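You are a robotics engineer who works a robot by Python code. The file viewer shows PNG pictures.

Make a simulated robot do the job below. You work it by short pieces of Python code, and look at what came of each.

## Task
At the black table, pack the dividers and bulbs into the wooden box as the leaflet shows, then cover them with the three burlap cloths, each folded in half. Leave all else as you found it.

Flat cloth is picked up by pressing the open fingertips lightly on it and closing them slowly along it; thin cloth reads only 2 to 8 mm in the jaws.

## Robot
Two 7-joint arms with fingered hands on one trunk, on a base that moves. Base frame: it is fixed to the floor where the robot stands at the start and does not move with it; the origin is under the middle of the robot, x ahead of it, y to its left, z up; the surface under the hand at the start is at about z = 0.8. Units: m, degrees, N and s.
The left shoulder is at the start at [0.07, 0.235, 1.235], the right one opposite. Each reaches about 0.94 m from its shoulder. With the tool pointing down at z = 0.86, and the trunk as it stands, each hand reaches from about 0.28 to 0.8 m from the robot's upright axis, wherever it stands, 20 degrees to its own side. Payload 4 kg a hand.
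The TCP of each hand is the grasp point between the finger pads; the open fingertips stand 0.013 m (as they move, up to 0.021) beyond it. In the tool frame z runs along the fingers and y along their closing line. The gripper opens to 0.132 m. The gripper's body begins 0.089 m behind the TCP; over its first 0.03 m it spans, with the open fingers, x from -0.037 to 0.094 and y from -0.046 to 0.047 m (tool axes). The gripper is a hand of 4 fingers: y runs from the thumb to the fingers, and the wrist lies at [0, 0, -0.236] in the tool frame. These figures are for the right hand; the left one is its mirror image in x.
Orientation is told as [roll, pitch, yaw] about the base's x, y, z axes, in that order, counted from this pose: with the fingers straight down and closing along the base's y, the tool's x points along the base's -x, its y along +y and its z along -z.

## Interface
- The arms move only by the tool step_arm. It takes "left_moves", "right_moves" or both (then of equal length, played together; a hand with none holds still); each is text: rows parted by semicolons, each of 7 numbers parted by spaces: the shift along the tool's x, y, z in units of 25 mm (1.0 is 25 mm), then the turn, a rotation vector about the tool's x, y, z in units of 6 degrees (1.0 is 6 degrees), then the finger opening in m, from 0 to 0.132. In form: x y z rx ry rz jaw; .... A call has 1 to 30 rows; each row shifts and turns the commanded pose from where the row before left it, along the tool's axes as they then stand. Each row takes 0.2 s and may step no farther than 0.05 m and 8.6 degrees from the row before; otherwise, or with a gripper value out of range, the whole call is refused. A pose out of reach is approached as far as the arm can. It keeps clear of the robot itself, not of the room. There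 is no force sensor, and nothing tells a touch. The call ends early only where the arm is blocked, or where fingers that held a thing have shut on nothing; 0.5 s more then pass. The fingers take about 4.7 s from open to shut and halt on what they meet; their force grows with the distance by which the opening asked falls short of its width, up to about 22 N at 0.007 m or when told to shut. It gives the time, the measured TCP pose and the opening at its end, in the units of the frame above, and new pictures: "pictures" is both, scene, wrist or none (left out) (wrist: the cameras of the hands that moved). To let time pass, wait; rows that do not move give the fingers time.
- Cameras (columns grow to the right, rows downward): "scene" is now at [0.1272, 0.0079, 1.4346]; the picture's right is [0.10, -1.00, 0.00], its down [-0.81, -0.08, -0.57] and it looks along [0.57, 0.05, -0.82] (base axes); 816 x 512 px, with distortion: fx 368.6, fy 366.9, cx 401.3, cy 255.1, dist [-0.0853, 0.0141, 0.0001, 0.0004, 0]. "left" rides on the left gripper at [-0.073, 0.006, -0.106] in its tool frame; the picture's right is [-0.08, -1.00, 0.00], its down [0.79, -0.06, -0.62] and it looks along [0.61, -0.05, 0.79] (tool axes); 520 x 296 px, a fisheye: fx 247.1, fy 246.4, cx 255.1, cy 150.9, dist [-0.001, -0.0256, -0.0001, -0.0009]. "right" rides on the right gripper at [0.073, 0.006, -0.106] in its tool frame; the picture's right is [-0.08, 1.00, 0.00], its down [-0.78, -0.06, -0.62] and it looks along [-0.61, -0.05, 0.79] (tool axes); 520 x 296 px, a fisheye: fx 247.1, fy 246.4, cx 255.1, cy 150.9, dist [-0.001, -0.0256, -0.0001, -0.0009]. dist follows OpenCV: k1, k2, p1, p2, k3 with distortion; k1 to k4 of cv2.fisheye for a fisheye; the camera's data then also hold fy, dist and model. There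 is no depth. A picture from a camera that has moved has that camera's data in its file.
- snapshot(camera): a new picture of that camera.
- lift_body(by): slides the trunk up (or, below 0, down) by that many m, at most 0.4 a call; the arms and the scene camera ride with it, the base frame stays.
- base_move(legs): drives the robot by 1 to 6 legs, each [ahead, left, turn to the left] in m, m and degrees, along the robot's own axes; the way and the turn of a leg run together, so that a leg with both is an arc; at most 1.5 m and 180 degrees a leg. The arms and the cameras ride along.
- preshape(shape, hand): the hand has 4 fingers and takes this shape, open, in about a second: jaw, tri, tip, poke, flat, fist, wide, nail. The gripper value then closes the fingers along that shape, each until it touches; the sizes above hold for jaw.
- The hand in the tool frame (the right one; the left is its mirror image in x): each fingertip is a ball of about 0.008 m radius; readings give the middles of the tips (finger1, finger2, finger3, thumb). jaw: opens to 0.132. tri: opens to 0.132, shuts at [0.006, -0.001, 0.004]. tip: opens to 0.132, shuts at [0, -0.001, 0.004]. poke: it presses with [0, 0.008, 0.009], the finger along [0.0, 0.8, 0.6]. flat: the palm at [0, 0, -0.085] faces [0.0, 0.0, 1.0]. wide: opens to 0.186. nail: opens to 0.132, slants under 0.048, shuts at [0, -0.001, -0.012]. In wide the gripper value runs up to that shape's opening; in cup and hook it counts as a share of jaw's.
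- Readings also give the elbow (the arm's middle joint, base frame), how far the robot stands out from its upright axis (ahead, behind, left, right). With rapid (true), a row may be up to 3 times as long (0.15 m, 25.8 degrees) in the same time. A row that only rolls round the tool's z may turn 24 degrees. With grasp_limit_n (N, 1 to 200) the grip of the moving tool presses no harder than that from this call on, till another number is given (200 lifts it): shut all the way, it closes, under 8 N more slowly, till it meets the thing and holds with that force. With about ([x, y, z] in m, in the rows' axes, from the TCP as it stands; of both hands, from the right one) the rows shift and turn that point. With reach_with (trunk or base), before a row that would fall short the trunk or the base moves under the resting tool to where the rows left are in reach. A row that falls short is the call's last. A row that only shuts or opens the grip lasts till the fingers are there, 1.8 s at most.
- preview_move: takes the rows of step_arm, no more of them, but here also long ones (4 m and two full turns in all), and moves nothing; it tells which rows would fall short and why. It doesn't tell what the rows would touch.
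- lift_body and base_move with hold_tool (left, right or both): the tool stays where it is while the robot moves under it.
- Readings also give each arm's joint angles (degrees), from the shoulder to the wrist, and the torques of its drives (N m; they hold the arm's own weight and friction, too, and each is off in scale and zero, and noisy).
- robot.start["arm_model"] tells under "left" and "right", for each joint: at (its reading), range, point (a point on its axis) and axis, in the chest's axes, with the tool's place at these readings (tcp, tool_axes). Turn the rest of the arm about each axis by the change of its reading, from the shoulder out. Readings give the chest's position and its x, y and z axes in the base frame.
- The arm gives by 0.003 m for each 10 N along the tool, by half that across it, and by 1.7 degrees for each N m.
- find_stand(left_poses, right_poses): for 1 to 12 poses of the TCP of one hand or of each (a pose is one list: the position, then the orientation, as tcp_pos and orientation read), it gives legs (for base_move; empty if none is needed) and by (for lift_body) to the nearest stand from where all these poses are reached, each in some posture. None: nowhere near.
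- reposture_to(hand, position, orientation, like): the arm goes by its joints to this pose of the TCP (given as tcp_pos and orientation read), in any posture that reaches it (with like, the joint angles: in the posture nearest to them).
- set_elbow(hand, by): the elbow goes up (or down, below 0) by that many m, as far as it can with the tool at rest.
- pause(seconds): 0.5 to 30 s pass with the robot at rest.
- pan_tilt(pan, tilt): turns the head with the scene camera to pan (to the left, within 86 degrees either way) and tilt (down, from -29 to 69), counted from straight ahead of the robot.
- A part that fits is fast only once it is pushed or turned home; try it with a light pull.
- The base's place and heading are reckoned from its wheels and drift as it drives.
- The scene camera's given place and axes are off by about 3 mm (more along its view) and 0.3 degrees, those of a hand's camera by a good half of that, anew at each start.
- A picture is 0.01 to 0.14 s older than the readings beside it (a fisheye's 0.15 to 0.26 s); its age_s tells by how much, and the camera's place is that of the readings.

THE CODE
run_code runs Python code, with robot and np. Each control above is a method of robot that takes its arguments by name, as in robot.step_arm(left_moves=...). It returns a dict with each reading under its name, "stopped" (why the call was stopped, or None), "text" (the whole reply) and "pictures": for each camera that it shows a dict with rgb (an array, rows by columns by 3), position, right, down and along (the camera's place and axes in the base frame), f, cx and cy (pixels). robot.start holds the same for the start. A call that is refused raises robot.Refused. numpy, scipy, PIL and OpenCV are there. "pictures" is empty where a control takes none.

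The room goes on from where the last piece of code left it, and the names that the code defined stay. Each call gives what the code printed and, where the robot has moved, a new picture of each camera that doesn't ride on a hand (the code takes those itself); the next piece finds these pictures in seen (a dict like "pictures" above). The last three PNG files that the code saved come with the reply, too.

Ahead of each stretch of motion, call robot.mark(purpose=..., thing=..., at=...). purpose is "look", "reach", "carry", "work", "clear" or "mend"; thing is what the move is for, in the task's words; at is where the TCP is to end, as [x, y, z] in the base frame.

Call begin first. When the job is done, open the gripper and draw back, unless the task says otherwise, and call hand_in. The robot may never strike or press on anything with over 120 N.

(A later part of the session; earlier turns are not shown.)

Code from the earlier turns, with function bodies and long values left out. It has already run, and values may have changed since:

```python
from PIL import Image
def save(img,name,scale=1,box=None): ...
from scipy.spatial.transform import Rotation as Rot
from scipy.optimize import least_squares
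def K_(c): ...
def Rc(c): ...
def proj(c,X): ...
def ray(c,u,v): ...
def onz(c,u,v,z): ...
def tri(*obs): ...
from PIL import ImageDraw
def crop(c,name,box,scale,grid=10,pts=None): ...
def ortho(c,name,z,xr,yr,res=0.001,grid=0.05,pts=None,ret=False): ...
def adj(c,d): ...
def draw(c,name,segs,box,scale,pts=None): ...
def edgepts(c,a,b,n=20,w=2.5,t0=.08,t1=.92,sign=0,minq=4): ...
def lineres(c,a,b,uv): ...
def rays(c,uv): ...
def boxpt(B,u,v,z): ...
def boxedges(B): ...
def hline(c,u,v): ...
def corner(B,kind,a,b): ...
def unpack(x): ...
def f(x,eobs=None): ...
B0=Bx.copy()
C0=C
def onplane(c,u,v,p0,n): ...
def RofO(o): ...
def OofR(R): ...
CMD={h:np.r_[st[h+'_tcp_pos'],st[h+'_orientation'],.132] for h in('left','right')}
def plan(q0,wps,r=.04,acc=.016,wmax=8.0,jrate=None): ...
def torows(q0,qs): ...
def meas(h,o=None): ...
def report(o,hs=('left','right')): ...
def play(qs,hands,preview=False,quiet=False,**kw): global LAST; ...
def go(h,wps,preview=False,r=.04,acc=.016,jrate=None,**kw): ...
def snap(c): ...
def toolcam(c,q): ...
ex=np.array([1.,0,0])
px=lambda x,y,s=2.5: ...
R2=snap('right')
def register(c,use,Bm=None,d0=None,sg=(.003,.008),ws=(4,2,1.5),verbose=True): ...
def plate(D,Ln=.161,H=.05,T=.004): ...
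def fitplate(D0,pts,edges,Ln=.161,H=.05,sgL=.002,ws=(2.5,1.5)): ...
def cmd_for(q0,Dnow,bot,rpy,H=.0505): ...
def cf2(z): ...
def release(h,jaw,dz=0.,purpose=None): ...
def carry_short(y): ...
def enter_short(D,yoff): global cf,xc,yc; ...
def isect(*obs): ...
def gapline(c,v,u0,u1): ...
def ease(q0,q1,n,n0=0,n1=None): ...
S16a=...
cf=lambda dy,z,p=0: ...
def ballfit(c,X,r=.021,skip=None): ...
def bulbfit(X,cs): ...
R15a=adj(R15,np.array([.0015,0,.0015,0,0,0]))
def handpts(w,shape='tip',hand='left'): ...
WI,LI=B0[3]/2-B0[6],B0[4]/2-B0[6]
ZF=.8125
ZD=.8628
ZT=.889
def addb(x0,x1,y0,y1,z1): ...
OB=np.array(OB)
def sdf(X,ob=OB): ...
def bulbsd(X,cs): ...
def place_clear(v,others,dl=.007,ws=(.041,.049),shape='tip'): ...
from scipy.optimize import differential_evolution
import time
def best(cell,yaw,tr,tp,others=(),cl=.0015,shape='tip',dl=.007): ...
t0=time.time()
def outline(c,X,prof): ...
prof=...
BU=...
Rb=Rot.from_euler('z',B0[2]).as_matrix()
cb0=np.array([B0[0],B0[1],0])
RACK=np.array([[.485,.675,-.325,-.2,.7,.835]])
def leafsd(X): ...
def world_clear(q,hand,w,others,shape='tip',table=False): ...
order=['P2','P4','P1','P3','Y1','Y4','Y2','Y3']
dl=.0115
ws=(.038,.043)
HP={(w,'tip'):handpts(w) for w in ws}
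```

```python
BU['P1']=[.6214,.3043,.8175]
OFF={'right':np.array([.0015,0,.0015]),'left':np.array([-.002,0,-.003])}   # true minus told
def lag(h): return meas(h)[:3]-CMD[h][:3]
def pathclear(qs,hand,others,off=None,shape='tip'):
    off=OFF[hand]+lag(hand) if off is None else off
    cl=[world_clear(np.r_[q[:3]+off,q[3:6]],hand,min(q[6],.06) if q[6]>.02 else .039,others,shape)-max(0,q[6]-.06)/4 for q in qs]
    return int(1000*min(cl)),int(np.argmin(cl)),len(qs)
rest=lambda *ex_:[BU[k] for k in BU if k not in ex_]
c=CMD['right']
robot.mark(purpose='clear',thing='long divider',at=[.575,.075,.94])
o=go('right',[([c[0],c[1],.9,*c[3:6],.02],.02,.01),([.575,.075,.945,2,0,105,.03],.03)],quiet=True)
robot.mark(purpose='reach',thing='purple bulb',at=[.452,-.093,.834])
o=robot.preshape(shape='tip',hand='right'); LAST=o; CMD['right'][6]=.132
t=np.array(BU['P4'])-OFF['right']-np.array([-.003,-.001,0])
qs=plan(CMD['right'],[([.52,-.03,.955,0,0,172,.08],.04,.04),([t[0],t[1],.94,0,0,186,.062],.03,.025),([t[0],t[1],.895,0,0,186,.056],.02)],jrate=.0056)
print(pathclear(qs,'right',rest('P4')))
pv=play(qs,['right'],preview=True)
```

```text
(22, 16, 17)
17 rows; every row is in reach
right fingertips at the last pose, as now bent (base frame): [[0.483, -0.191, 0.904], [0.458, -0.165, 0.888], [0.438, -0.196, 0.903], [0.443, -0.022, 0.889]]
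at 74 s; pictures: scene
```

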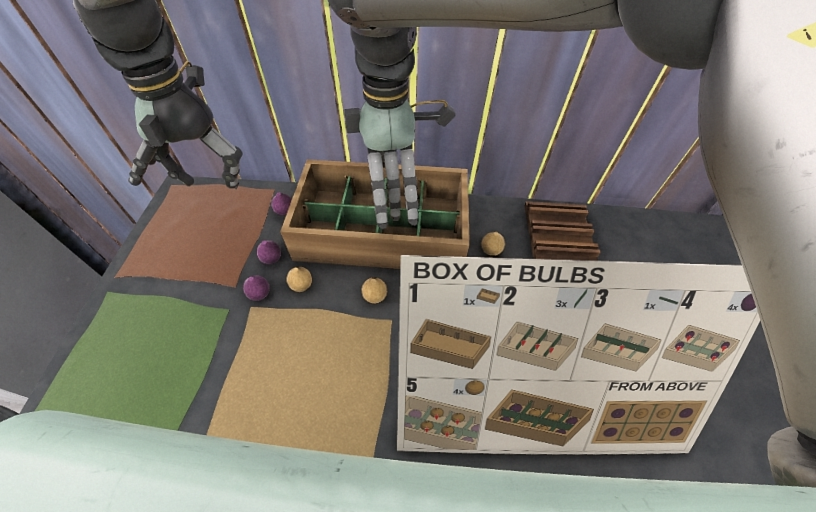

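```python
o=play(qs,['right'])
def seebulb(h,key,name='a.png'):
    c=snap(h); X=np.array(BU[key])-OFF[h]
    dv,ha,uv=ballfit(c,X); p=np.array(c['position']); Xz=p+dv*(X[2]-p[2])/dv[2]; Xr=p+dv*.0218/np.sin(ha)
    print(key,'told frame: on plane',Xz.round(4),'by size',Xr.round(4),'prior',X.round(4))
    crop(c,name,(100,0,420,240),3,grid=0,pts=uv); return Xz,Xr,c
Xz,Xr,R20=seebulb('right','P4'); print(o['right_fingertips'])
```

```text
17 rows
t 78.4 stopped None chest [0.0039, 0.0012, 1.174]
right meas [0.4504, -0.094, 0.8943, -0.2, 0.4, -174.1, 0.0554] 
   cmd [0.4536, -0.0919, 0.895, 0.0, 0.0, 186.0, 0.056] 
   elbow [0.3522, -0.3261, 1.3601] joints [126.7, 19.0, -128.9, 119.0, -51.8, 18.3, -91.4] tq [16.94, -1.25, 7.76, -3.46, 0.18, -0.08, -0.14]
P4 told frame: on plane [ 0.4513 -0.0945  0.816 ] by size [ 0.4505 -0.0945  0.8137] prior [ 0.4506 -0.0929  0.816 ]
[[0.0231, 0.1033, -0.011], [-0.0002, 0.0363, 0.0041], [-0.0229, 0.1025, -0.0111], [0.0004, -0.0361, 0.0039]]
at 78 s; pictures: scene, a.png
```

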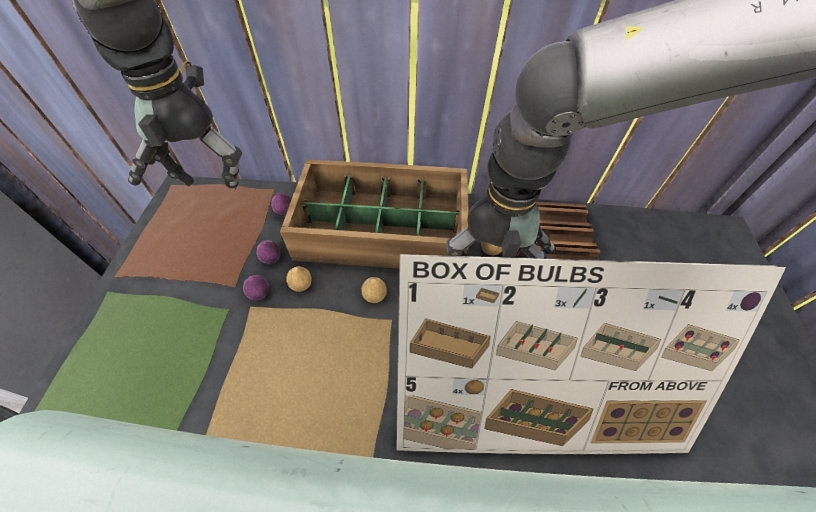

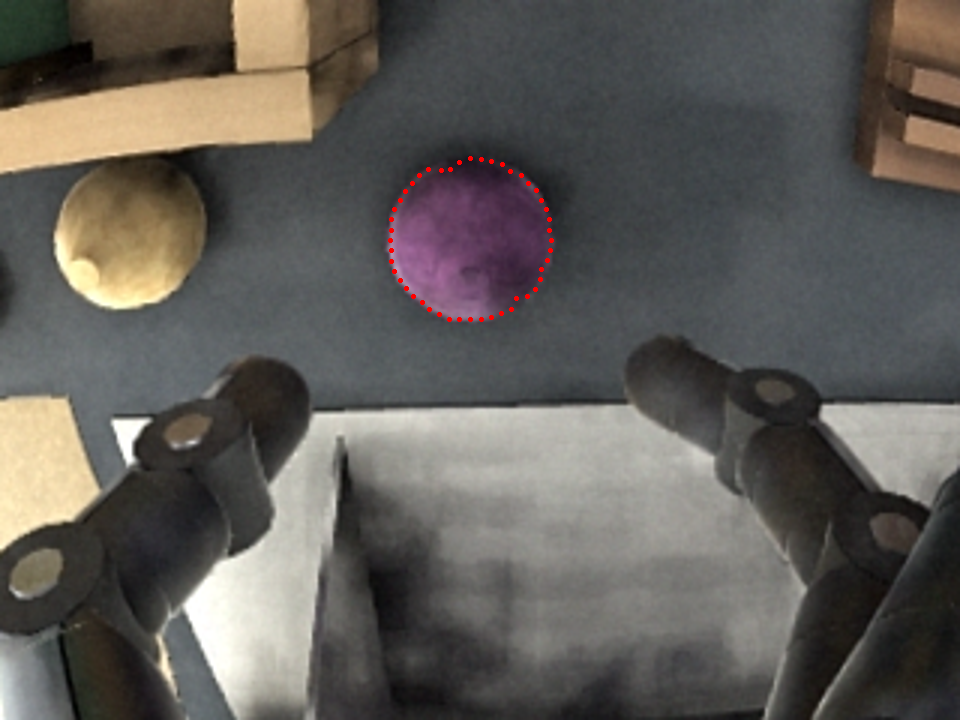

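```python
def grab(h,X,force=5,dz=.016):
    t=np.array(X)+[0,0,dz]-lag(h); c=CMD[h]; g=np.r_[t,c[3:6],.054]
    qs=plan(c,[(np.r_[t[:2],t[2]+.025,c[3:6],.054],.02),(g,.012)],r=.01)
    o=play(qs,[h],quiet=True)
    if o['stopped']: return o
    g2=g.copy(); g2[6]=0
    o=play([g2],[h],grasp_limit_n=force); print(o[h+'_fingertips']); return o
o=grab('right',[.451,-.0945,.815])
R21=snap('right'); save(R21['rgb'],'a.png',2)
```

```text
1 rows
t 81.5 stopped None chest [0.004, 0.0011, 1.1738]
right meas [0.451, -0.094, 0.8308, -0.3, 0.4, -174.1, 0.0321] 
   cmd [0.4542, -0.0924, 0.8317, 0.0, 0.0, 186.0, 0.0] 
   elbow [0.3802, -0.322, 1.3089] joints [116.8, 18.4, -129.4, 116.4, -52.1, 9.8, -93.3] tq [18.25, -0.64, 7.65, -1.79, 0.14, 0.03, -0.2]
[[0.0229, 0.0961, -0.0059], [-0.0001, 0.0229, 0.0046], [-0.0223, 0.0951, -0.006], [0.0001, -0.0267, 0.0033]]
at 82 s; pictures: scene, a.png
```

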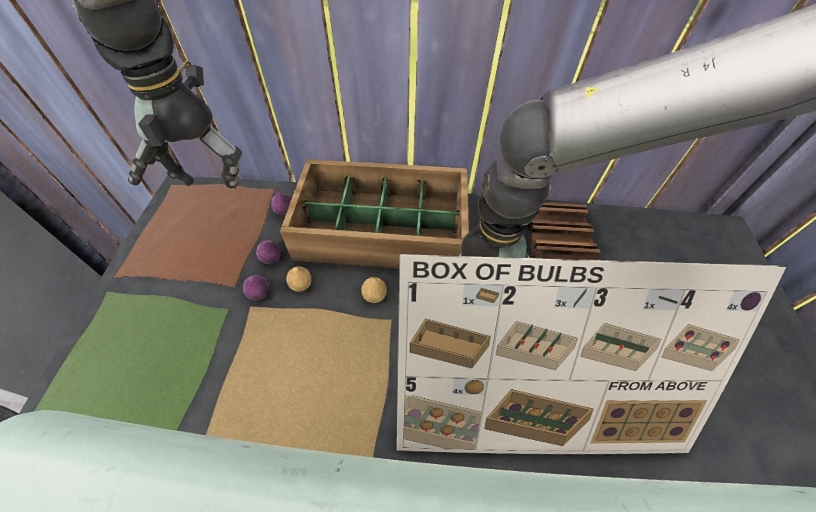

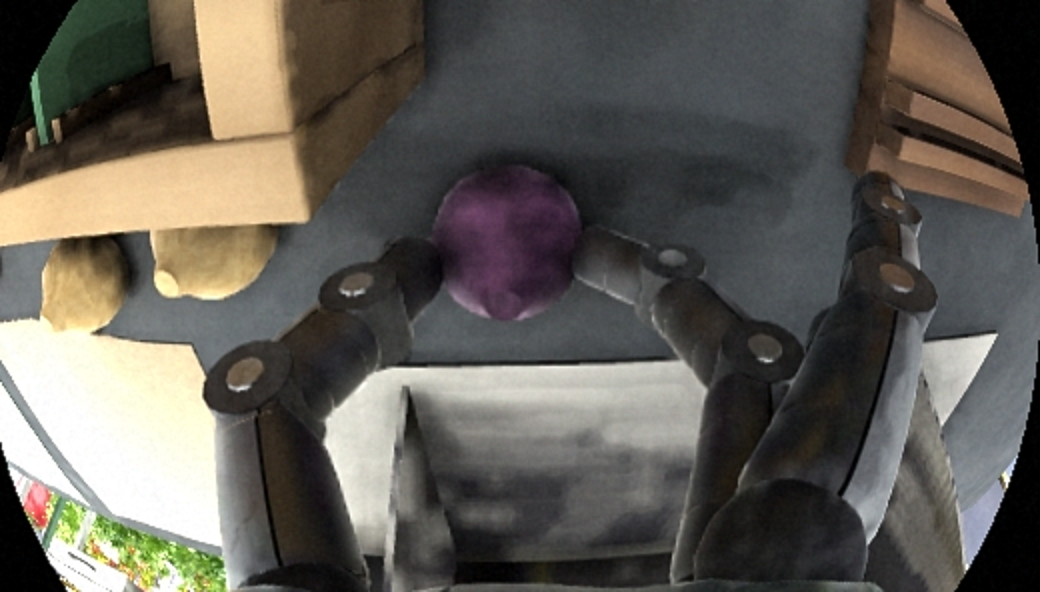

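```python
CELL={}
for nx,sx in(('N',-1),('F',1)):
    for ny,yy in(('1',.112),('2',.037),('3',-.037),('4',-.112)): CELL[nx+ny]=(sx*.042,yy)
def cellpos(k,dx=0,dy=0,z=0): return cb0+Rb@[CELL[k][0]+dx,CELL[k][1]+dy,0]+[0,0,z]
robot.mark(purpose='carry',thing='purple bulb',at=cellpos('N4',.0055,.005,.866).round(3).tolist())
c=CMD['right']
o=go('right',[([c[0],c[1],.85,*c[3:]],.008,.005),([c[0],c[1],.90,*c[3:]],.02)],acc=.008); print(o['right_fingertips'])
def inhand(h,name=None):
    c=snap(h); T=toolcam(c,meas(h)); dv,ha,uv=ballfit(T,np.array([0,-.001,.016])); X=np.array(T['position'])+dv*.0218/np.sin(ha)
    X0=np.array(T['position'])+dv*(-T['position'][0])/dv[0]
    print('bulb in tool: by size',X.round(4),'on x=0',X0.round(4))
    if name: crop(c,name,(150,40,370,200),4,grid=0,pts=uv)
    return c,X,X0
R22,X,X0=inhand('right','a.png'); crop(R21,'b.png',(150,40,370,200),4,grid=0)
```

```text
7 rows
t 83.4 stopped None chest [0.004, 0.0012, 1.1738]
right meas [0.4511, -0.0943, 0.8993, -0.3, 0.4, -174.1, 0.0327] 
   cmd [0.4542, -0.0924, 0.9, 0.0, 0.0, 186.0, 0.0] 
   elbow [0.355, -0.336, 1.3479] joints [124.5, 21.1, -124.9, 118.7, -56.3, 17.8, -92.6] tq [18.13, -0.65, 7.81, -3.33, 0.02, 0.12, -0.24]
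[[0.0234, 0.0833, 0.0007], [-0.0001, 0.0229, 0.0046], [-0.0226, 0.0827, 0.0018], [-0.0004, -0.0271, 0.003]]
bulb in tool: by size [ 0.0001 -0.0015  0.0153] on x=0 [ 0.     -0.0015  0.0154]
at 83 s; pictures: scene, a.png, b.png
```

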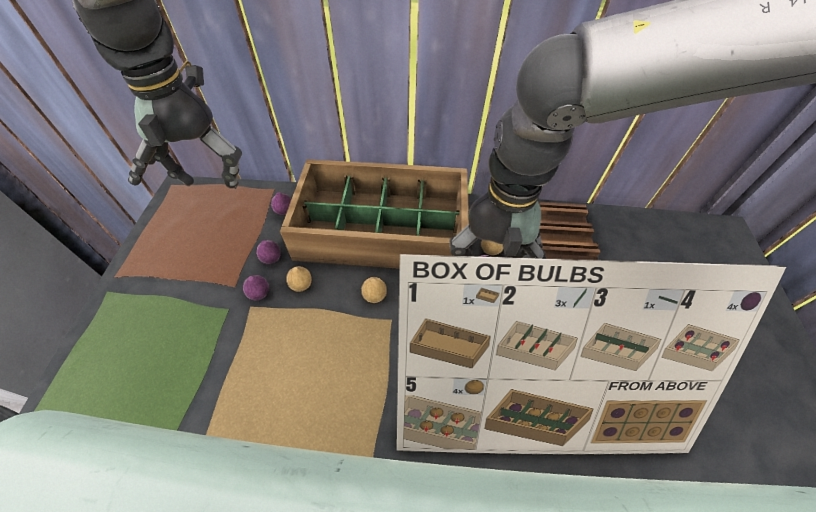

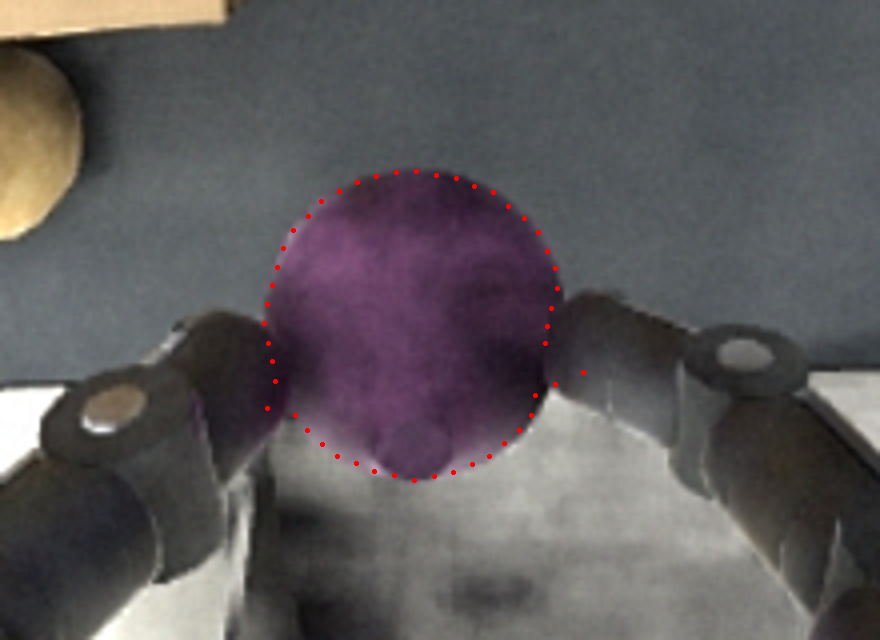

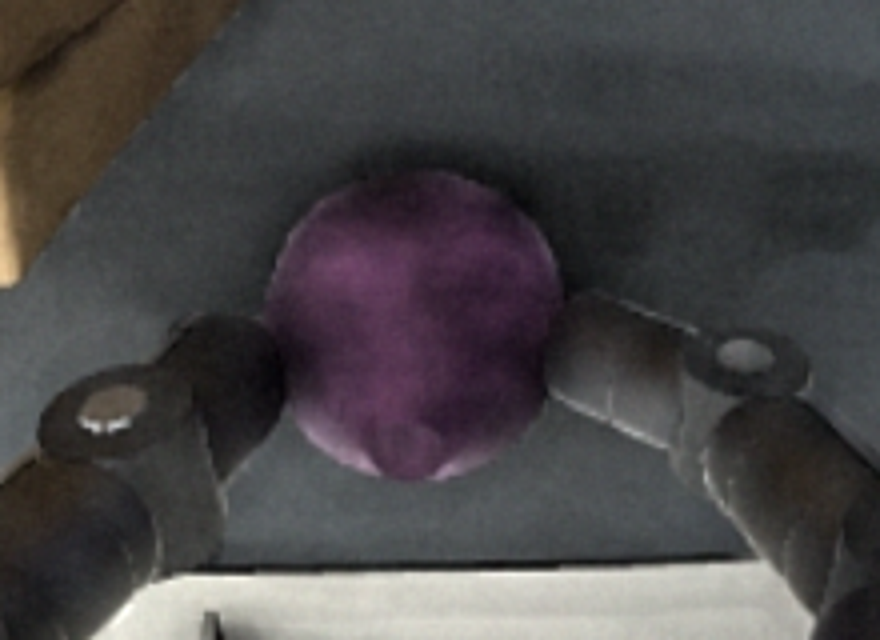

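```python
pv=robot.preview_move(right_moves='0 0 0 0 0 0 0'); print(pv['text'])
m=meas('right'); 
import re
def tipsnow(h):
    t=robot.preview_move(**{h+'_moves':'0 0 0 0 0 0 %.4f'%CMD[h][6]})['text']
    a=np.array(eval(re.search(r'\[\[.*\]\]',t).group(0))); m=meas(h); return ((a-m[:3])@RofO(m[3:6])).round(3)
print(tipsnow('right'))
save(snap('right')['rgb'],'a.png',2)
```

```text
every row is in reach
right fingertips at the last pose, as now bent (base frame): [[0.482, -0.174, 0.898], [0.453, -0.117, 0.894], [0.436, -0.178, 0.896], [0.448, -0.067, 0.896]]
[[ 0.023  0.082  0.001]
 [-0.     0.023  0.005]
 [-0.024  0.082  0.003]
 [-0.    -0.027  0.003]]
at 83 s; pictures: scene, a.png
```

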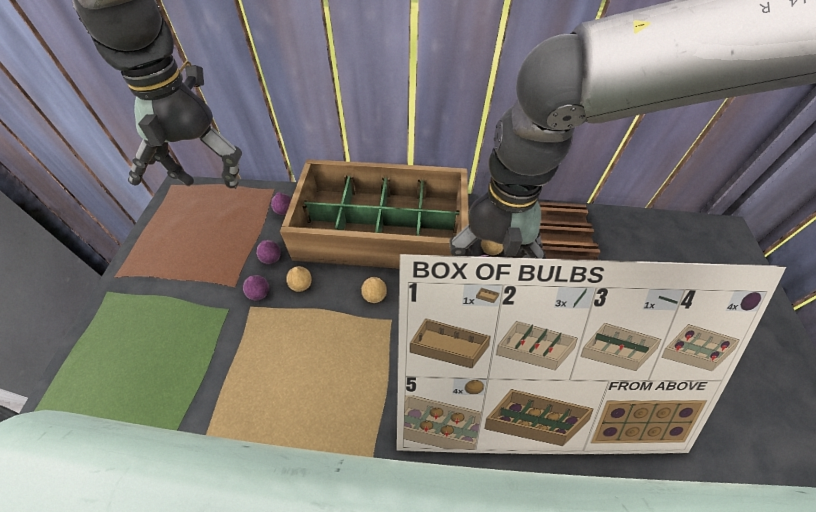

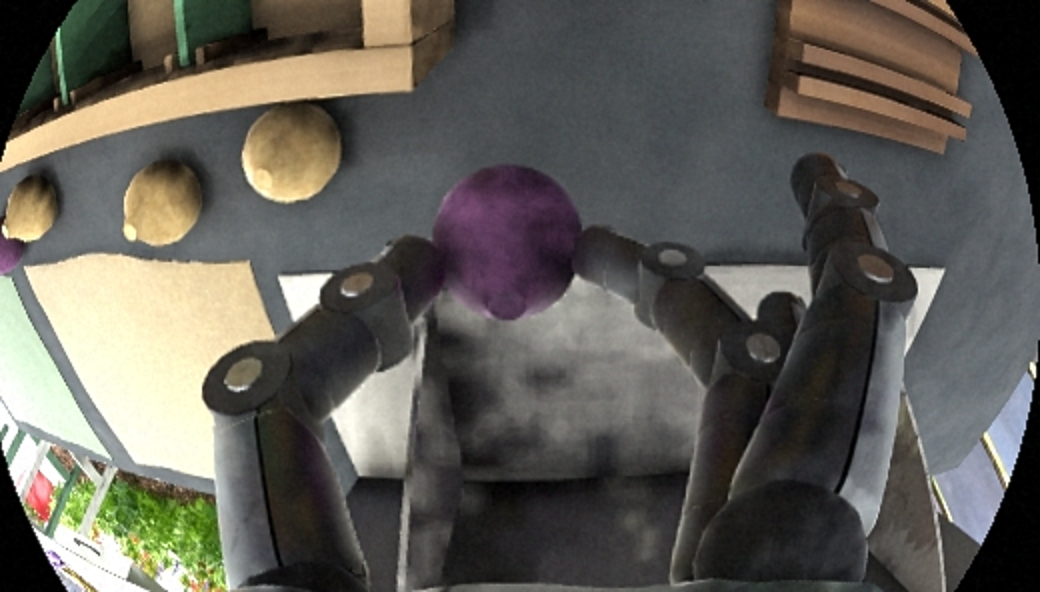

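```python
T=toolcam(snap('right'),meas('right'))
for nm,(u,v),xx in[('uDIP',(847,189),.0325),('uPIP',(875,266),.0335),('DIP',(673,257),.0095),('PIP',(762,347),.0105),('tIP',(355,284),.0105),('tMCP',(243,374),.0115)]:
    print(nm,onplane(T,*px(u,v,2),[xx,0,0],ex).round(4))
```

```text
uDIP [ 0.0325  0.0767 -0.0213]
uPIP [ 0.0335  0.0619 -0.0522]
DIP [ 0.0095  0.0388 -0.0116]
PIP [ 0.0105  0.0482 -0.045 ]
tIP [ 0.0105 -0.0363 -0.0158]
tMCP [ 0.0115 -0.0537 -0.0458]
at 83 s; pictures: none, as the robot has not moved
```

```python
def handpts(w,shape='tip',hand='left',spare=None):
    t=(w-.027)/(.0536-.027); li=lambda a,b:np.array(a)+t*(np.array(b)-np.array(a))
    F=[li((.0215,.005),(.035,.005)),li((.0375,-.0105),(.0477,-.013)),li((.0477,-.044),(.0534,-.0473)),np.array((.025,-.093))]
    Th=[li((-.0236,.0035),(-.036,.004)),li((-.0335,-.0145),(-.0448,-.016)),li((-.0517,-.0445),(-.0593,-.0478)),np.array((-.03,-.09))]
    U0=np.array(((.1033,-.012),(.0906,-.0286),(.066,-.055),(.025,-.093))); U1=np.array(((.082,.002),(.0767,-.0213),(.0619,-.0522),(.025,-.093)))
    s=(1. if w<.036 else 0.) if spare is None else spare; U=list(U0+(U1-U0)*s)
    rf=[.0082,.009,.0105,.011]; rt=[.0088,.010,.0115,.012]
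    ch=[(0,F,rf),(0,Th,rt),(.023,U if shape=='tip' else F,rf),(-.023,U if shape=='tip' else F,rf)]
    P=[];Rr=[];I=[]
    for k,(xx,J,rr) in enumerate(ch):
        for i in range(3):
            for s in np.linspace(0,1,7)[:-1]:
                p=J[i]+(J[i+1]-J[i])*s; P.append([xx,p[0],p[1]]); Rr.append(rr[i]+(rr[i+1]-rr[i])*s); I.append(k)
    sx=-1 if hand=='left' else 1
    for p,r_ in(([0,0,-.125],.046),([sx*.076,.006,-.11],.02),([-sx*.05,0,-.12],.018),([0,0,-.18],.045),([0,0,-.236],.055)): P.append(p);Rr.append(r_);I.append(4)
    return np.array(P),np.array(Rr),np.array(I)
def mkplace(hps,bt=(0,-.0015,.0155)):
    def pc(v,others=(),**k):
        bx,by,h,ro,pi,ya=v; R=RofO([ro,pi,ya]); cb=np.array([bx,by,ZF+.016+h]); m=1
        for P,Rr,I in hps:
            X=cb+(P-bt)@R.T; m=min(m,(np.minimum(sdf(X),bulbsd(X,others))-Rr).min())
        return min(m,sdf(cb[None],np.delete(OB,[5,6],0))[0]-.022)
    return pc
for lab,hps in(('spare in',[handpts(.033,spare=1),handpts(.040,spare=1),handpts(.040,spare=0)]),('spare out',[handpts(.033,spare=0),handpts(.040,spare=0)])):
    place_clear=mkplace(hps)
    for k,yw in(('N4',(90,180)),('N4',(-90,0)),('F3',(0,90)),('F3',(180,270))):
        print(lab,k,best(CELL[k],yw,0,0),best(CELL[k],yw,10,0))
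```

```text
spare in N4 ([0.0067, 0.0057, 0.0217, 0.0, 0.0, 131.0], np.float64(0.0015)) ([0.0029, 0.0024, 0.0208, 6.0, 0.0, 131.0], np.float64(0.0016))
spare in N4 ([0.0053, -0.0017, 0.0272, 0.0, 0.0, -56.0], np.float64(0.0016)) ([0.007, 0.0064, 0.0246, 4.0, 0.0, -49.0], np.float64(0.0015))
spare in F3 ([0.002, -0.0012, 0.0238, 0.0, 0.0, 37.0], np.float64(0.0015)) ([-0.0089, 0.002, 0.021, 7.0, 0.0, 43.0], np.float64(0.0015))
spare in F3 ([-0.0054, 0.0036, 0.0325, 0.0, 0.0, 180.0], np.float64(0.0015)) ([-0.0129, 0.0108, 0.0291, -9.0, 0.0, 191.0], np.float64(0.0017))
spare out N4 ([0.0066, 0.0057, 0.022, 0.0, 0.0, 131.0], np.float64(0.0015)) ([0.0026, 0.002, 0.0207, 7.0, 0.0, 131.0], np.float64(0.0015))
spare out N4 ([0.0045, 0.0038, 0.0225, 0.0, 0.0, -49.0], np.float64(0.0015)) ([-0.0, 0.0007, 0.0228, -5.0, 0.0, -48.0], np.float64(0.0015))
spare out F3 ([-0.004, -0.0016, 0.0189, 0.0, 0.0, 44.0], np.float64(0.0015)) ([-0.0041, -0.0013, 0.0192, 0.0, 0.0, 45.0], np.float64(0.0015))
spare out F3 ([-0.0127, 0.0012, 0.0247, 0.0, 0.0, 216.0], np.float64(0.0016)) ([-0.0041, -0.0049, 0.0255, 10.0, 0.0, 219.0], np.float64(0.0017))
at 83 s; pictures: none, as the robot has not moved
```

```python
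def placepose(k,dx,dy,h,yaw,roll=0,bt=(0,-.0015,.0155)):
    cb=cellpos(k,dx,dy,ZF+.016+h); o_=[roll,0,yaw+np.degrees(B0[2])]
    return np.r_[cb-RofO(o_)@bt,o_,0.]
def tocmd(h,q,off=None):
    q=np.array(q,float); q[:3]-=(OFF[h] if off is None else off)+lag(h); return q
def autoreg(c,d0=None,sg=(.003,.006),name=None,Bm=None):
    """register to the box's rim edges wherever wood is seen on the rim"""
    Bm=B0 if Bm is None else Bm; E=boxedges(Bm); d=np.zeros(6) if d0 is None else np.array(d0,float); dp=d.copy(); img=c['rgb'].astype(float); Hh,Ww,_=img.shape
    sgv=np.r_[[sg[0]]*3,[sg[1]]*3]
    for w in(5,2.5,1.5):
        ca=adj(c,d); eo=[]
        for s_ in'NFLR':
            for t0 in np.arange(.04,.96,.04):
                mid=[(E['o'+s_][0]+E['i'+s_][0])/2*(1-t)+(E['o'+s_][1]+E['i'+s_][1])/2*t for t in(t0-.02,t0+.02,t0+.06)]
                uv=proj(ca,mid)
                if ((np.array(mid)-ca['position'])@ca['along']).min()<.02 or uv.min()<3 or uv[:,0].max()>Ww-4 or uv[:,1].max()>Hh-4: continue
                col=img[uv[:,1].round().astype(int),uv[:,0].round().astype(int)]
                if not((col[:,0]>110)&(col[:,0]-col[:,2]>30)&(col[:,0]>col[:,1]+5)).all(): continue
                for k in'oi': eo.append((k+s_,edgepts(ca,*E[k+s_],t0=t0,t1=t0+.04,w=w,n=3,minq=7)))
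        eo=[(e,np.vstack([u for ee,u in eo if ee==e])) for e in sorted({e for e,u in eo})]
        def f(d):
            ca=adj(c,d); return np.r_[np.concatenate([lineres(ca,*E[e],uv) for e,uv in eo])/.8,3*(d-dp)/sgv/3]
        d=least_squares(f,d,loss='cauchy',x_scale=.01).x
    ca=adj(c,d); print('reg',d.round(4),[(e,len(uv),float(np.median(lineres(ca,*E[e],uv)).round(1))) for e,uv in eo if len(uv)])
    if name: draw(ca,name,list(E.values())[:8]+GRID,(0,0,Ww,Hh),2)
    return ca,d
GRID=[(boxpt(B0,-WI,y,ZD),boxpt(B0,WI,y,ZD)) for y in(-.074,0,.074)]+[(boxpt(B0,0,-LI,ZD),boxpt(B0,0,LI,ZD))]
def tooloff(h,c,d):
    """true minus told at the TCP, from a camera correction"""
    return d[:3]+np.cross(d[3:],meas(h)[:3]-np.array(c['position']))
pp=placepose('N4',.0067,.0057,.022,131); t=tocmd('right',pp); c=CMD['right']
qs=plan(c,[([c[0],c[1],.945,*c[3:]],.025,.025),([t[0],t[1],.945,*t[3:]],.03,.025),([t[0],t[1],.905,*t[3:]],.015)],acc=.01)
print(pathclear(np.vstack([qs,np.linspace(qs[-1],t,12)]),'right',rest('P4')),pathclear(qs,'right',rest('P4')))
o=play(qs,['right']); R23,X,X0=inhand('right'); ca,d=autoreg(R23,[.002,0,.0015,0,0,0],name='a.png'); off=tooloff('right',R23,d); print(off.round(4),o['right_fingertips'])
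```

```text
(1, 25, 26) (17, 13, 14)
14 rows
t 86.5 stopped None chest [0.0044, 0.0016, 1.1741]
right meas [0.5517, -0.0154, 0.9046, -0.2, 0.1, 131.4, 0.0327] 
   cmd [0.5549, -0.0132, 0.905, 0.0, 0.0, 131.2119, 0.0] 
   elbow [0.39, -0.2471, 1.312] joints [115.8, 6.3, -120.4, 88.1, -63.2, 26.1, -50.1] tq [21.54, 1.54, 8.36, -4.03, 0.2, 0.0, -0.24]
bulb in tool: by size [-0.0028 -0.0012  0.0179] on x=0 [ 0.     -0.001   0.0132]
reg [-0.0018  0.0005  0.0039  0.0071 -0.0128 -0.0027] [('iF', 60, -0.0), ('iL', 30, 0.1), ('iN', 51, 0.1), ('iR', 33, 0.0), ('oF', 59, 0.0), ('oL', 24, -0.0), ('oN', 51, -0.1), ('oR', 32, -0.1)]
[-0.0003  0.0014  0.0038] [[0.0234, 0.0833, 0.0007], [-0.0001, 0.0229, 0.0046], [-0.0226, 0.0827, 0.0018], [-0.0004, -0.0271, 0.003]]
at 87 s; pictures: scene, a.png
```

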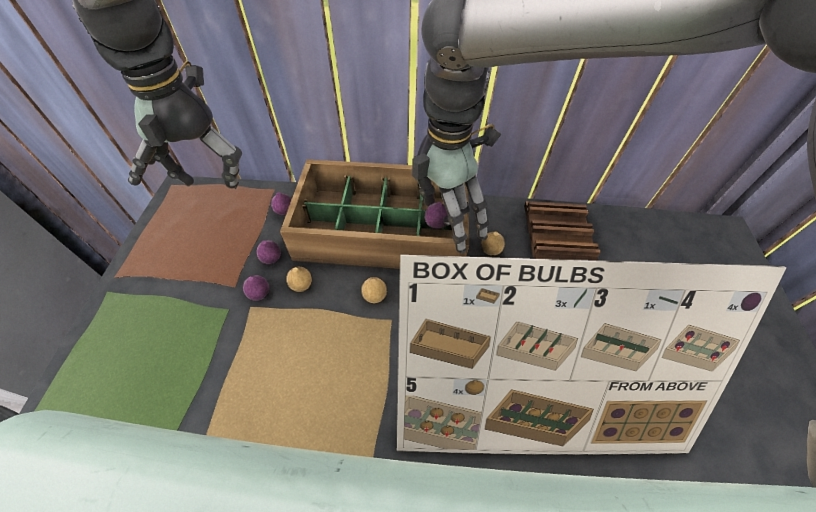

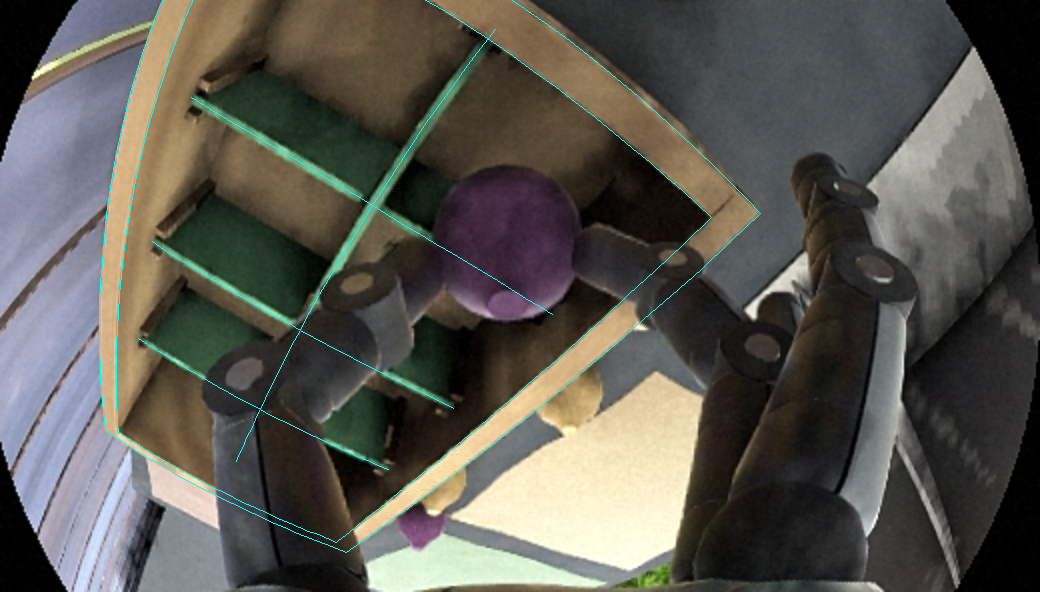

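```python
def setdown(h,pp,off,jaw=.041,name='a.png',thing='purple bulb'):
    t=tocmd(h,pp,off); c=CMD[h]
    o=go(h,[(np.r_[t[:2],t[2]+.02,t[3:]],.012,.005),(t,.008)],acc=.008)
    if o['stopped']: return o
    robot.mark(purpose='clear',thing=thing,at=t[:3].round(3).tolist())
    o=play(release(h,jaw),[h]); print(o[h+'_fingertips']); save(snap(h)['rgb'],name,2); return o
o=setdown('right',pp,off)
```

```text
6 rows
t 88.2 stopped None chest [0.0044, 0.0016, 1.1741]
right meas [0.5539, -0.0156, 0.8627, -0.3, 0.1, 131.4, 0.0327] 
   cmd [0.5567, -0.0143, 0.8626, 0.0, 0.0, 131.2119, 0.0] 
   elbow [0.3999, -0.243, 1.2861] joints [111.4, 5.7, -122.1, 87.0, -60.9, 22.3, -50.3] tq [21.97, 1.81, 8.2, -3.63, 0.11, 0.0, -0.19]
1 rows
t 89.5 stopped None chest [0.0043, 0.0016, 1.1741]
right meas [0.5538, -0.0159, 0.863, -0.3, 0.1, 131.5, 0.04] 
   cmd [0.5567, -0.0143, 0.8626, 0.0, 0.0, 131.2119, 0.041] 
   elbow [0.4, -0.2439, 1.286] joints [111.4, 5.7, -122.1, 87.0, -60.9, 22.3, -50.3] tq [21.62, 1.07, 7.96, -4.19, 0.12, 0.06, -0.24]
[[0.023, 0.1022, -0.0111], [0.0006, 0.0282, 0.0062], [-0.0227, 0.1007, -0.0098], [-0.0005, -0.0305, 0.0025]]
at 89 s; pictures: scene, a.png
```

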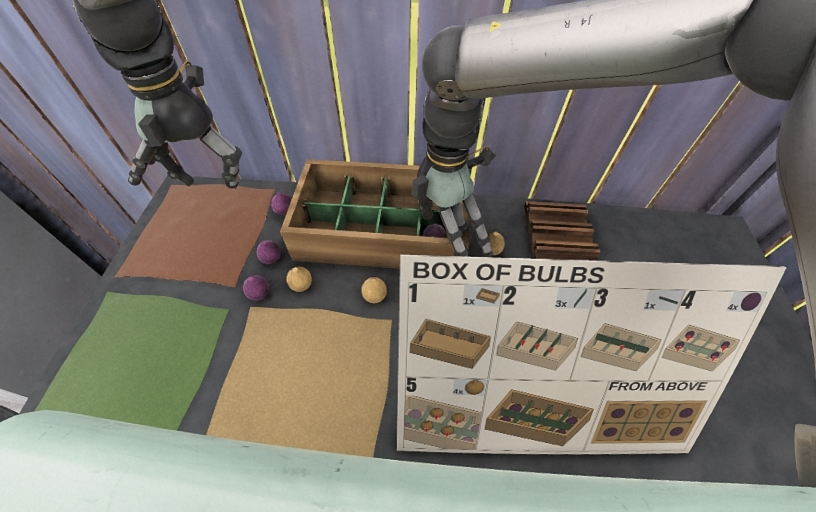

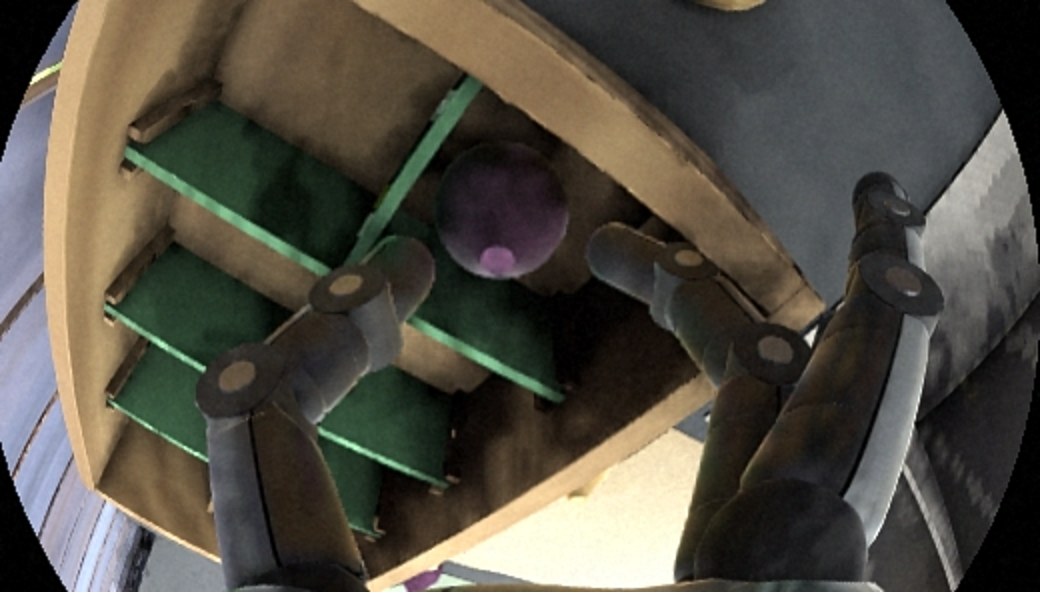

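```python
def pad(a,n,front=False):
    k=n-len(a)
    if k<=0: return a
    return np.vstack([np.repeat(a[:1],k,0),a]) if front else np.vstack([a,np.repeat(a[-1:],k,0)])
def both(ql,qr,**kw):
    n=max(len(ql),len(qr)); return play(np.c_[pad(ql,n),pad(qr,n)],['left','right'],**kw)
def hover(h,key,yaw,z=.89,off=None):
    t=np.array(BU[key])-(OFF[h] if off is None else off)-lag(h); return np.array([t[0],t[1],z,0,0,yaw,.054])
del BU['P4']; INBOX=[cellpos('N4',.0067,.0057,.8285)]
c=CMD['right']
qr=plan(c,[([c[0],c[1],.945,*c[3:6],.043],.025,.03),([.56,-.22,.955,0,0,100,.054],.04)])
hv=hover('left','P3',70); ql=plan(CMD['left'],[(hv+[0,0,.06,0,0,0,0],.04,.035),(hv,.02)])
print(pathclear(qr,'right',rest(),off=off+lag('right')),pathclear(ql,'left',rest('P3')))
robot.mark(purpose='reach',thing='purple bulb',at=[.4216,.2941,.834])
o=both(ql,qr)
Xz,Xr,L24=seebulb('left','P3')
```

```text
(2, 0, 11) (33, 13, 14)
14 rows
t 92.6 stopped None chest [0.0041, 0.0004, 1.1735]
left meas [0.4234, 0.2936, 0.8905, 0.0, 0.2, 70.0, 0.0536] 
   cmd [0.4248, 0.2946, 0.89, 0.0, 0.0, 70.0, 0.054] 
   elbow [0.2518, 0.499, 1.312] joints [-46.9, 127.3, 41.2, 127.4, -65.5, 12.2, -43.5] tq [14.11, 7.59, 6.71, -1.85, -0.01, 0.09, -0.18]
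right meas [0.5559, -0.223, 0.9536, -0.4, -0.2, 99.9, 0.0526] 
   cmd [0.56, -0.22, 0.955, 0.0, 0.0, 100.0, 0.054] 
   elbow [0.3309, -0.4061, 1.3302] joints [124.4, 33.5, -125.3, 98.5, -70.7, 25.3, -39.2] tq [20.14, -3.66, 8.77, -3.77, 0.08, 0.12, -0.22]
P3 told frame: on plane [0.4218 0.2951 0.8205] by size [0.4213 0.2934 0.8161] prior [0.4236 0.2941 0.8205]
at 93 s; pictures: scene, a.png
```

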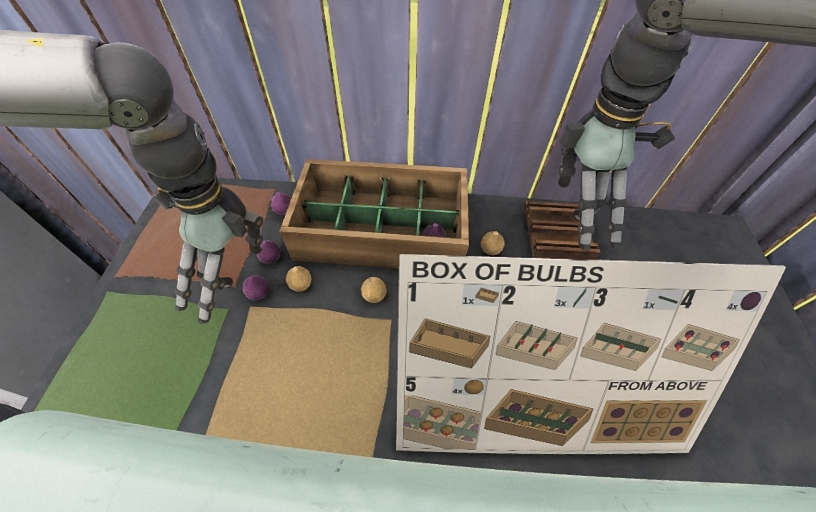

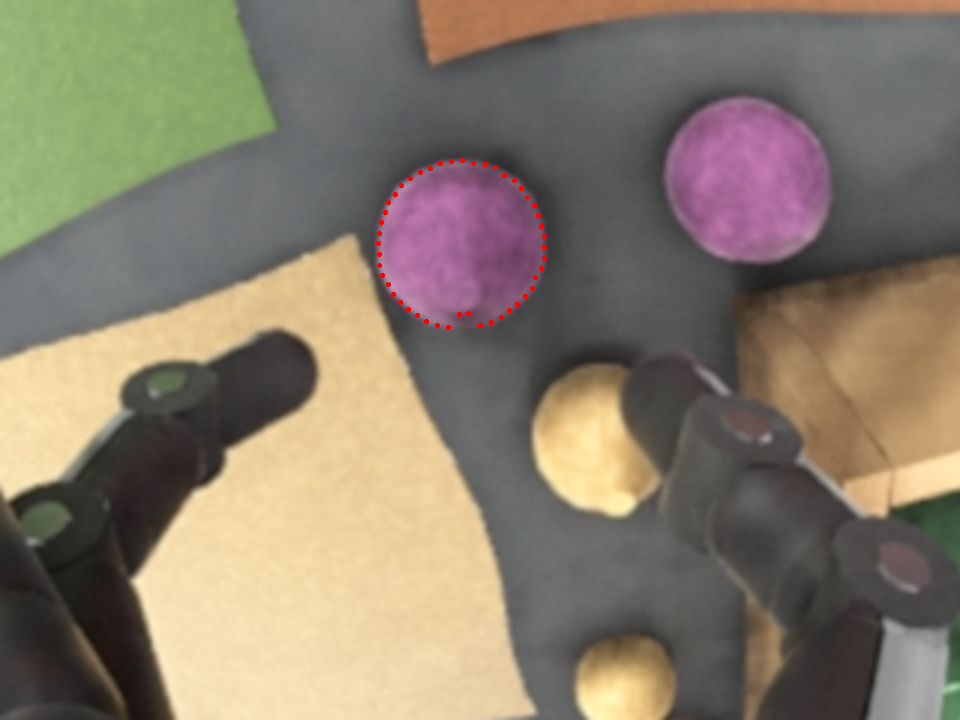

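```python
PIN={'left':np.array([-.0009,-.0018,0]),'right':np.zeros(3)}
def grab2(h,X,dz=.016): return grab(h,np.array(X)-RofO(CMD[h][3:6])@PIN[h],dz=dz)
o=grab2('left',[.4216,.2945,.819],dz=.016)
L25,X,X0=inhand('left','a.png')
pp=placepose('F4',-.0067,.0057,.022,49); t=tocmd('left',pp); c=CMD['left']
def carrypath(h,t,zh=.945,zend=.905,via=()):
    c=CMD[h]
    return plan(c,[([c[0],c[1],c[2]+.012,*c[3:]],.009,.004),([c[0],c[1],zh,*c[3:]],.025,.03),*via,([t[0],t[1],zh,*t[3:]],.04,.03),([t[0],t[1],zend,*t[3:]],.015)],acc=.011)
qs=carrypath('left',t); print(pathclear(qs,'left',rest('P3')+INBOX))
pv=play(np.vstack([qs,t]),['left'],preview=True)
```

```text
1 rows
t 95.7 stopped None chest [0.0041, 0.0006, 1.1749]
left meas [0.4203, 0.2944, 0.8353, -0.1, 0.2, 70.0, 0.0321] 
   cmd [0.421, 0.2953, 0.8345, 0.0, 0.0, 70.0, 0.0] 
   elbow [0.273, 0.4909, 1.298] joints [-52.7, 129.8, 35.5, 126.1, -57.4, 5.1, -43.8] tq [14.5, 6.34, 5.91, -0.64, -0.1, 0.13, -0.1]
[[-0.0236, 0.0955, -0.0065], [-0.0006, 0.023, 0.0053], [0.0235, 0.0951, -0.006], [-0.0001, -0.0258, 0.0042]]
bulb in tool: by size [-0.0006 -0.0004  0.0129] on x=0 [ 0.     -0.0004  0.0139]
(16, 17, 18)
19 rows; left hand would fall short: row 10, 11, 12, 13, 14, 15, 16, 19 (row 10: joint 1, 2 at its end (1 is at the shoulder); short by 0.007 m and 0.0 degrees; another posture of the arm reaches the last pose; with reach_with the robot looks for a place from which the rows are in reach)
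left fingertips at the last pose, as now bent (base frame): [[0.569, 0.066, 0.875], [0.607, 0.003, 0.864], [0.539, 0.032, 0.875], [0.645, -0.03, 0.865]]
at 96 s; pictures: scene, a.png
```

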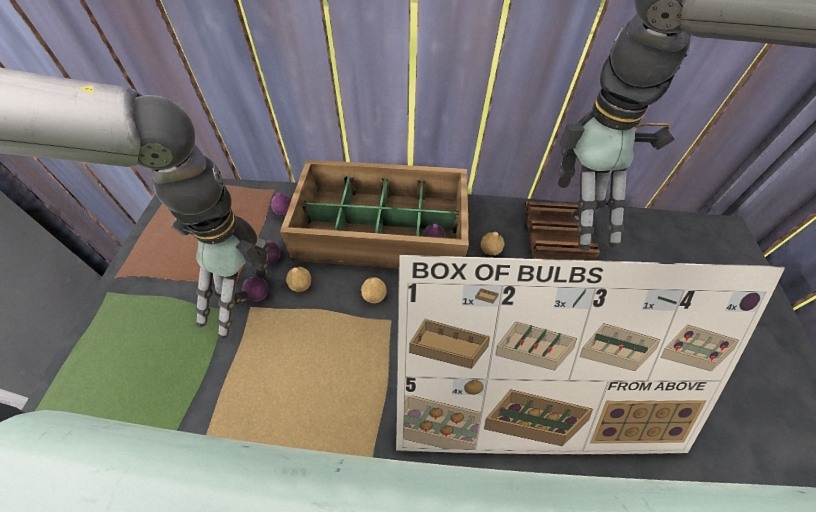

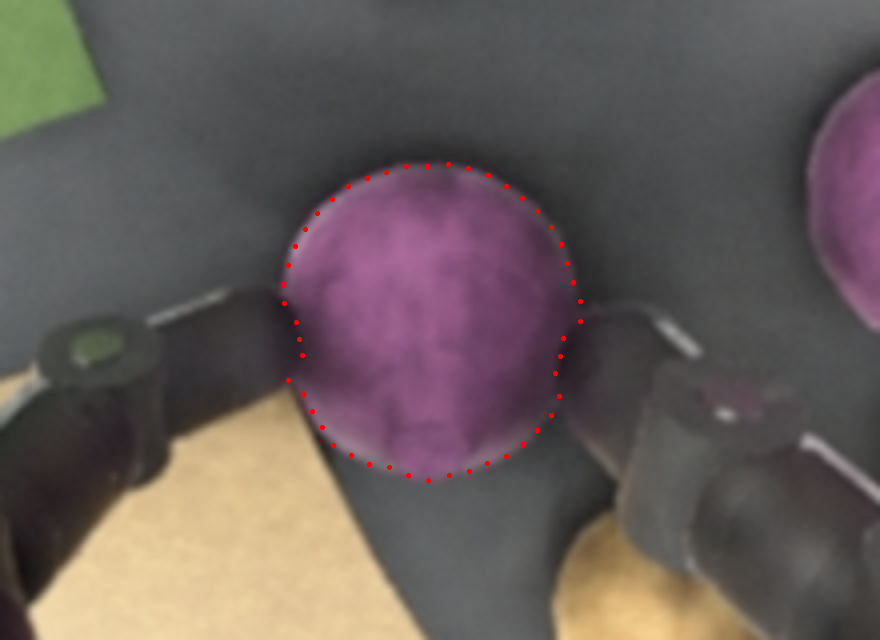

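```python
AM=robot.start['arm_model']
def fk(h,j,chest=None):
    m=AM[h]; R=np.eye(3); t=np.zeros(3); pts=[]; axs=[]
    for i in range(7):
        p=R@m['point'][i]+t; a=R@m['axis'][i]; a/=np.linalg.norm(a); pts.append(p); axs.append(a)
        Ri=Rot.from_rotvec(a*np.radians(j[i]-m['at'][i])).as_matrix(); R=Ri@R; t=Ri@(t-p)+p
    ch=np.array(LAST['chest position']) if chest is None else np.array(chest); ch=ch+[.0026,0,-.0025]
    return R@m['tcp']+t+ch,R@np.array(m['tool_axes']).T,np.array(pts)+ch,np.array(axs)
for h in('left','right'):
    p,R,pts,_=fk(h,LAST[h+'_joint angles']); print(h,p.round(4),OofR(R).round(1),meas(h).round(4),pts.round(3).tolist(),LAST[h+'_elbow'])
def ik(h,q,j0,chest=None,w=1e-4,margin=0):
    rg=np.array(AM[h]['range'],float); lo=rg[:,0]+margin; hi=rg[:,1]-margin; Rt=RofO(q[3:6]); j0=np.clip(np.array(j0,float),lo+1e-3,hi-1e-3)
    def f(j):
        p,R,_,_=fk(h,j,chest); return np.r_[p-q[:3],.3*Rot.from_matrix(R@Rt.T).as_rotvec(),w*np.radians(j-j0)]
    r_=least_squares(f,j0,bounds=(lo,hi),x_scale=30,max_nfev=60); return r_.x,np.linalg.norm(r_.fun[:6])
jl=LAST['left_joint angles']; jn=[125,40,132,120,65,10,-40]
for nm,q in(('N1',[.553,.199,.87,0,0,49]),('N1hi',[.553,.199,.945,0,0,49]),('F1',[.626,.199,.87,0,0,131]),('N2',[.552,.129,.87,0,0,-45]),('F2',[.627,.129,.87,0,0,45]),('F4',[.626,-.015,.87,0,0,49]),('Y1',[.4465,.222,.835,0,0,10]),('Y2',[.437,.0865,.835,0,0,10]),('P1',[.621,.304,.835,0,0,80])):
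    j,e=ik('left',np.array(q),jl); j2,e2=ik('left',np.array(q),[125,40,-140,120,-60,10,-40]); print(nm,j.round(0),round(e,4),fk('left',j)[2][3].round(2),'|',j2.round(0),round(e2,4))
```

```text
left [0.4211 0.2944 0.8362] [-0.4 -0.  70. ] [ 4.203e-01  2.944e-01  8.353e-01 -1.000e-01  2.000e-01  7.000e+01
  3.210e-02] [[0.072, 0.162, 1.173], [0.072, 0.235, 1.173], [0.125, 0.315, 1.214], [0.275, 0.49, 1.297], [0.412, 0.292, 1.151], [0.419, 0.295, 1.073], [0.42, 0.295, 1.018]] [0.273, 0.4909, 1.298]
right [ 0.5556 -0.2234  0.9549] [-0.8 -0.2 99.9] [ 5.559e-01 -2.230e-01  9.537e-01 -4.000e-01 -2.000e-01  9.990e+01
  5.260e-02] [[0.072, -0.162, 1.173], [0.072, -0.236, 1.173], [0.144, -0.293, 1.222], [0.333, -0.406, 1.329], [0.523, -0.209, 1.262], [0.553, -0.225, 1.191], [0.553, -0.224, 1.136]] [0.331, -0.406, 1.331]
N1 [-66. 147.  56. 100. -65.  16. -67.] 0.0084 [0.36 0.4  1.28] | [ 121.   26. -137.  100.  -54.   22.  -62.] 0.0
N1hi [-63. 147.  65.  97. -78.  21. -70.] 0.0 [0.35 0.4  1.3 ] | [ 129.   26. -135.  100.  -59.   30.  -63.] 0.0
F1 [-66. 147.  54.  91. -61.  18.   9.] 0.0448 [0.36 0.4  1.28] | [ 109.   23. -125.   77.  -67.   23.    4.] 0.0
N2 [ -66.  147.   59.  106.  -62.   14. -153.] 0.0454 [0.36 0.4  1.28] | [ 126.   11. -145.   99.  -39.   28. -142.] 0.0
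F2 [-66. 147.  57.  97. -58.  15. -70.] 0.0783 [0.36 0.4  1.28] | [ 115.   10. -137.   78.  -53.   32.  -67.] 0.0
F4 [-66. 147.  61. 106. -51.  11. -56.] 0.1598 [0.36 0.4  1.29] | [ 111.   -9. -134.   63.  -54.   39.  -55.] 0.0
Y1 [-62. 140.  48. 121. -60.   7. -95.] 0.0 [0.33 0.44 1.29] | [ 120.   38. -136.  122.  -56.    7.  -94.] 0.0
Y2 [-66. 147.  58. 125. -58.   6. -82.] 0.0501 [0.36 0.4  1.28] | [ 116.   18. -127.  118.  -55.   10.  -75.] 0.0
P1 [-66. 147.  41.  83. -55.  23. -51.] 0.0136 [0.36 0.41 1.28] | [ 113.   29. -142.   79.  -54.   27.  -50.] 0.0
at 96 s; pictures: none, as the robot has not moved
```

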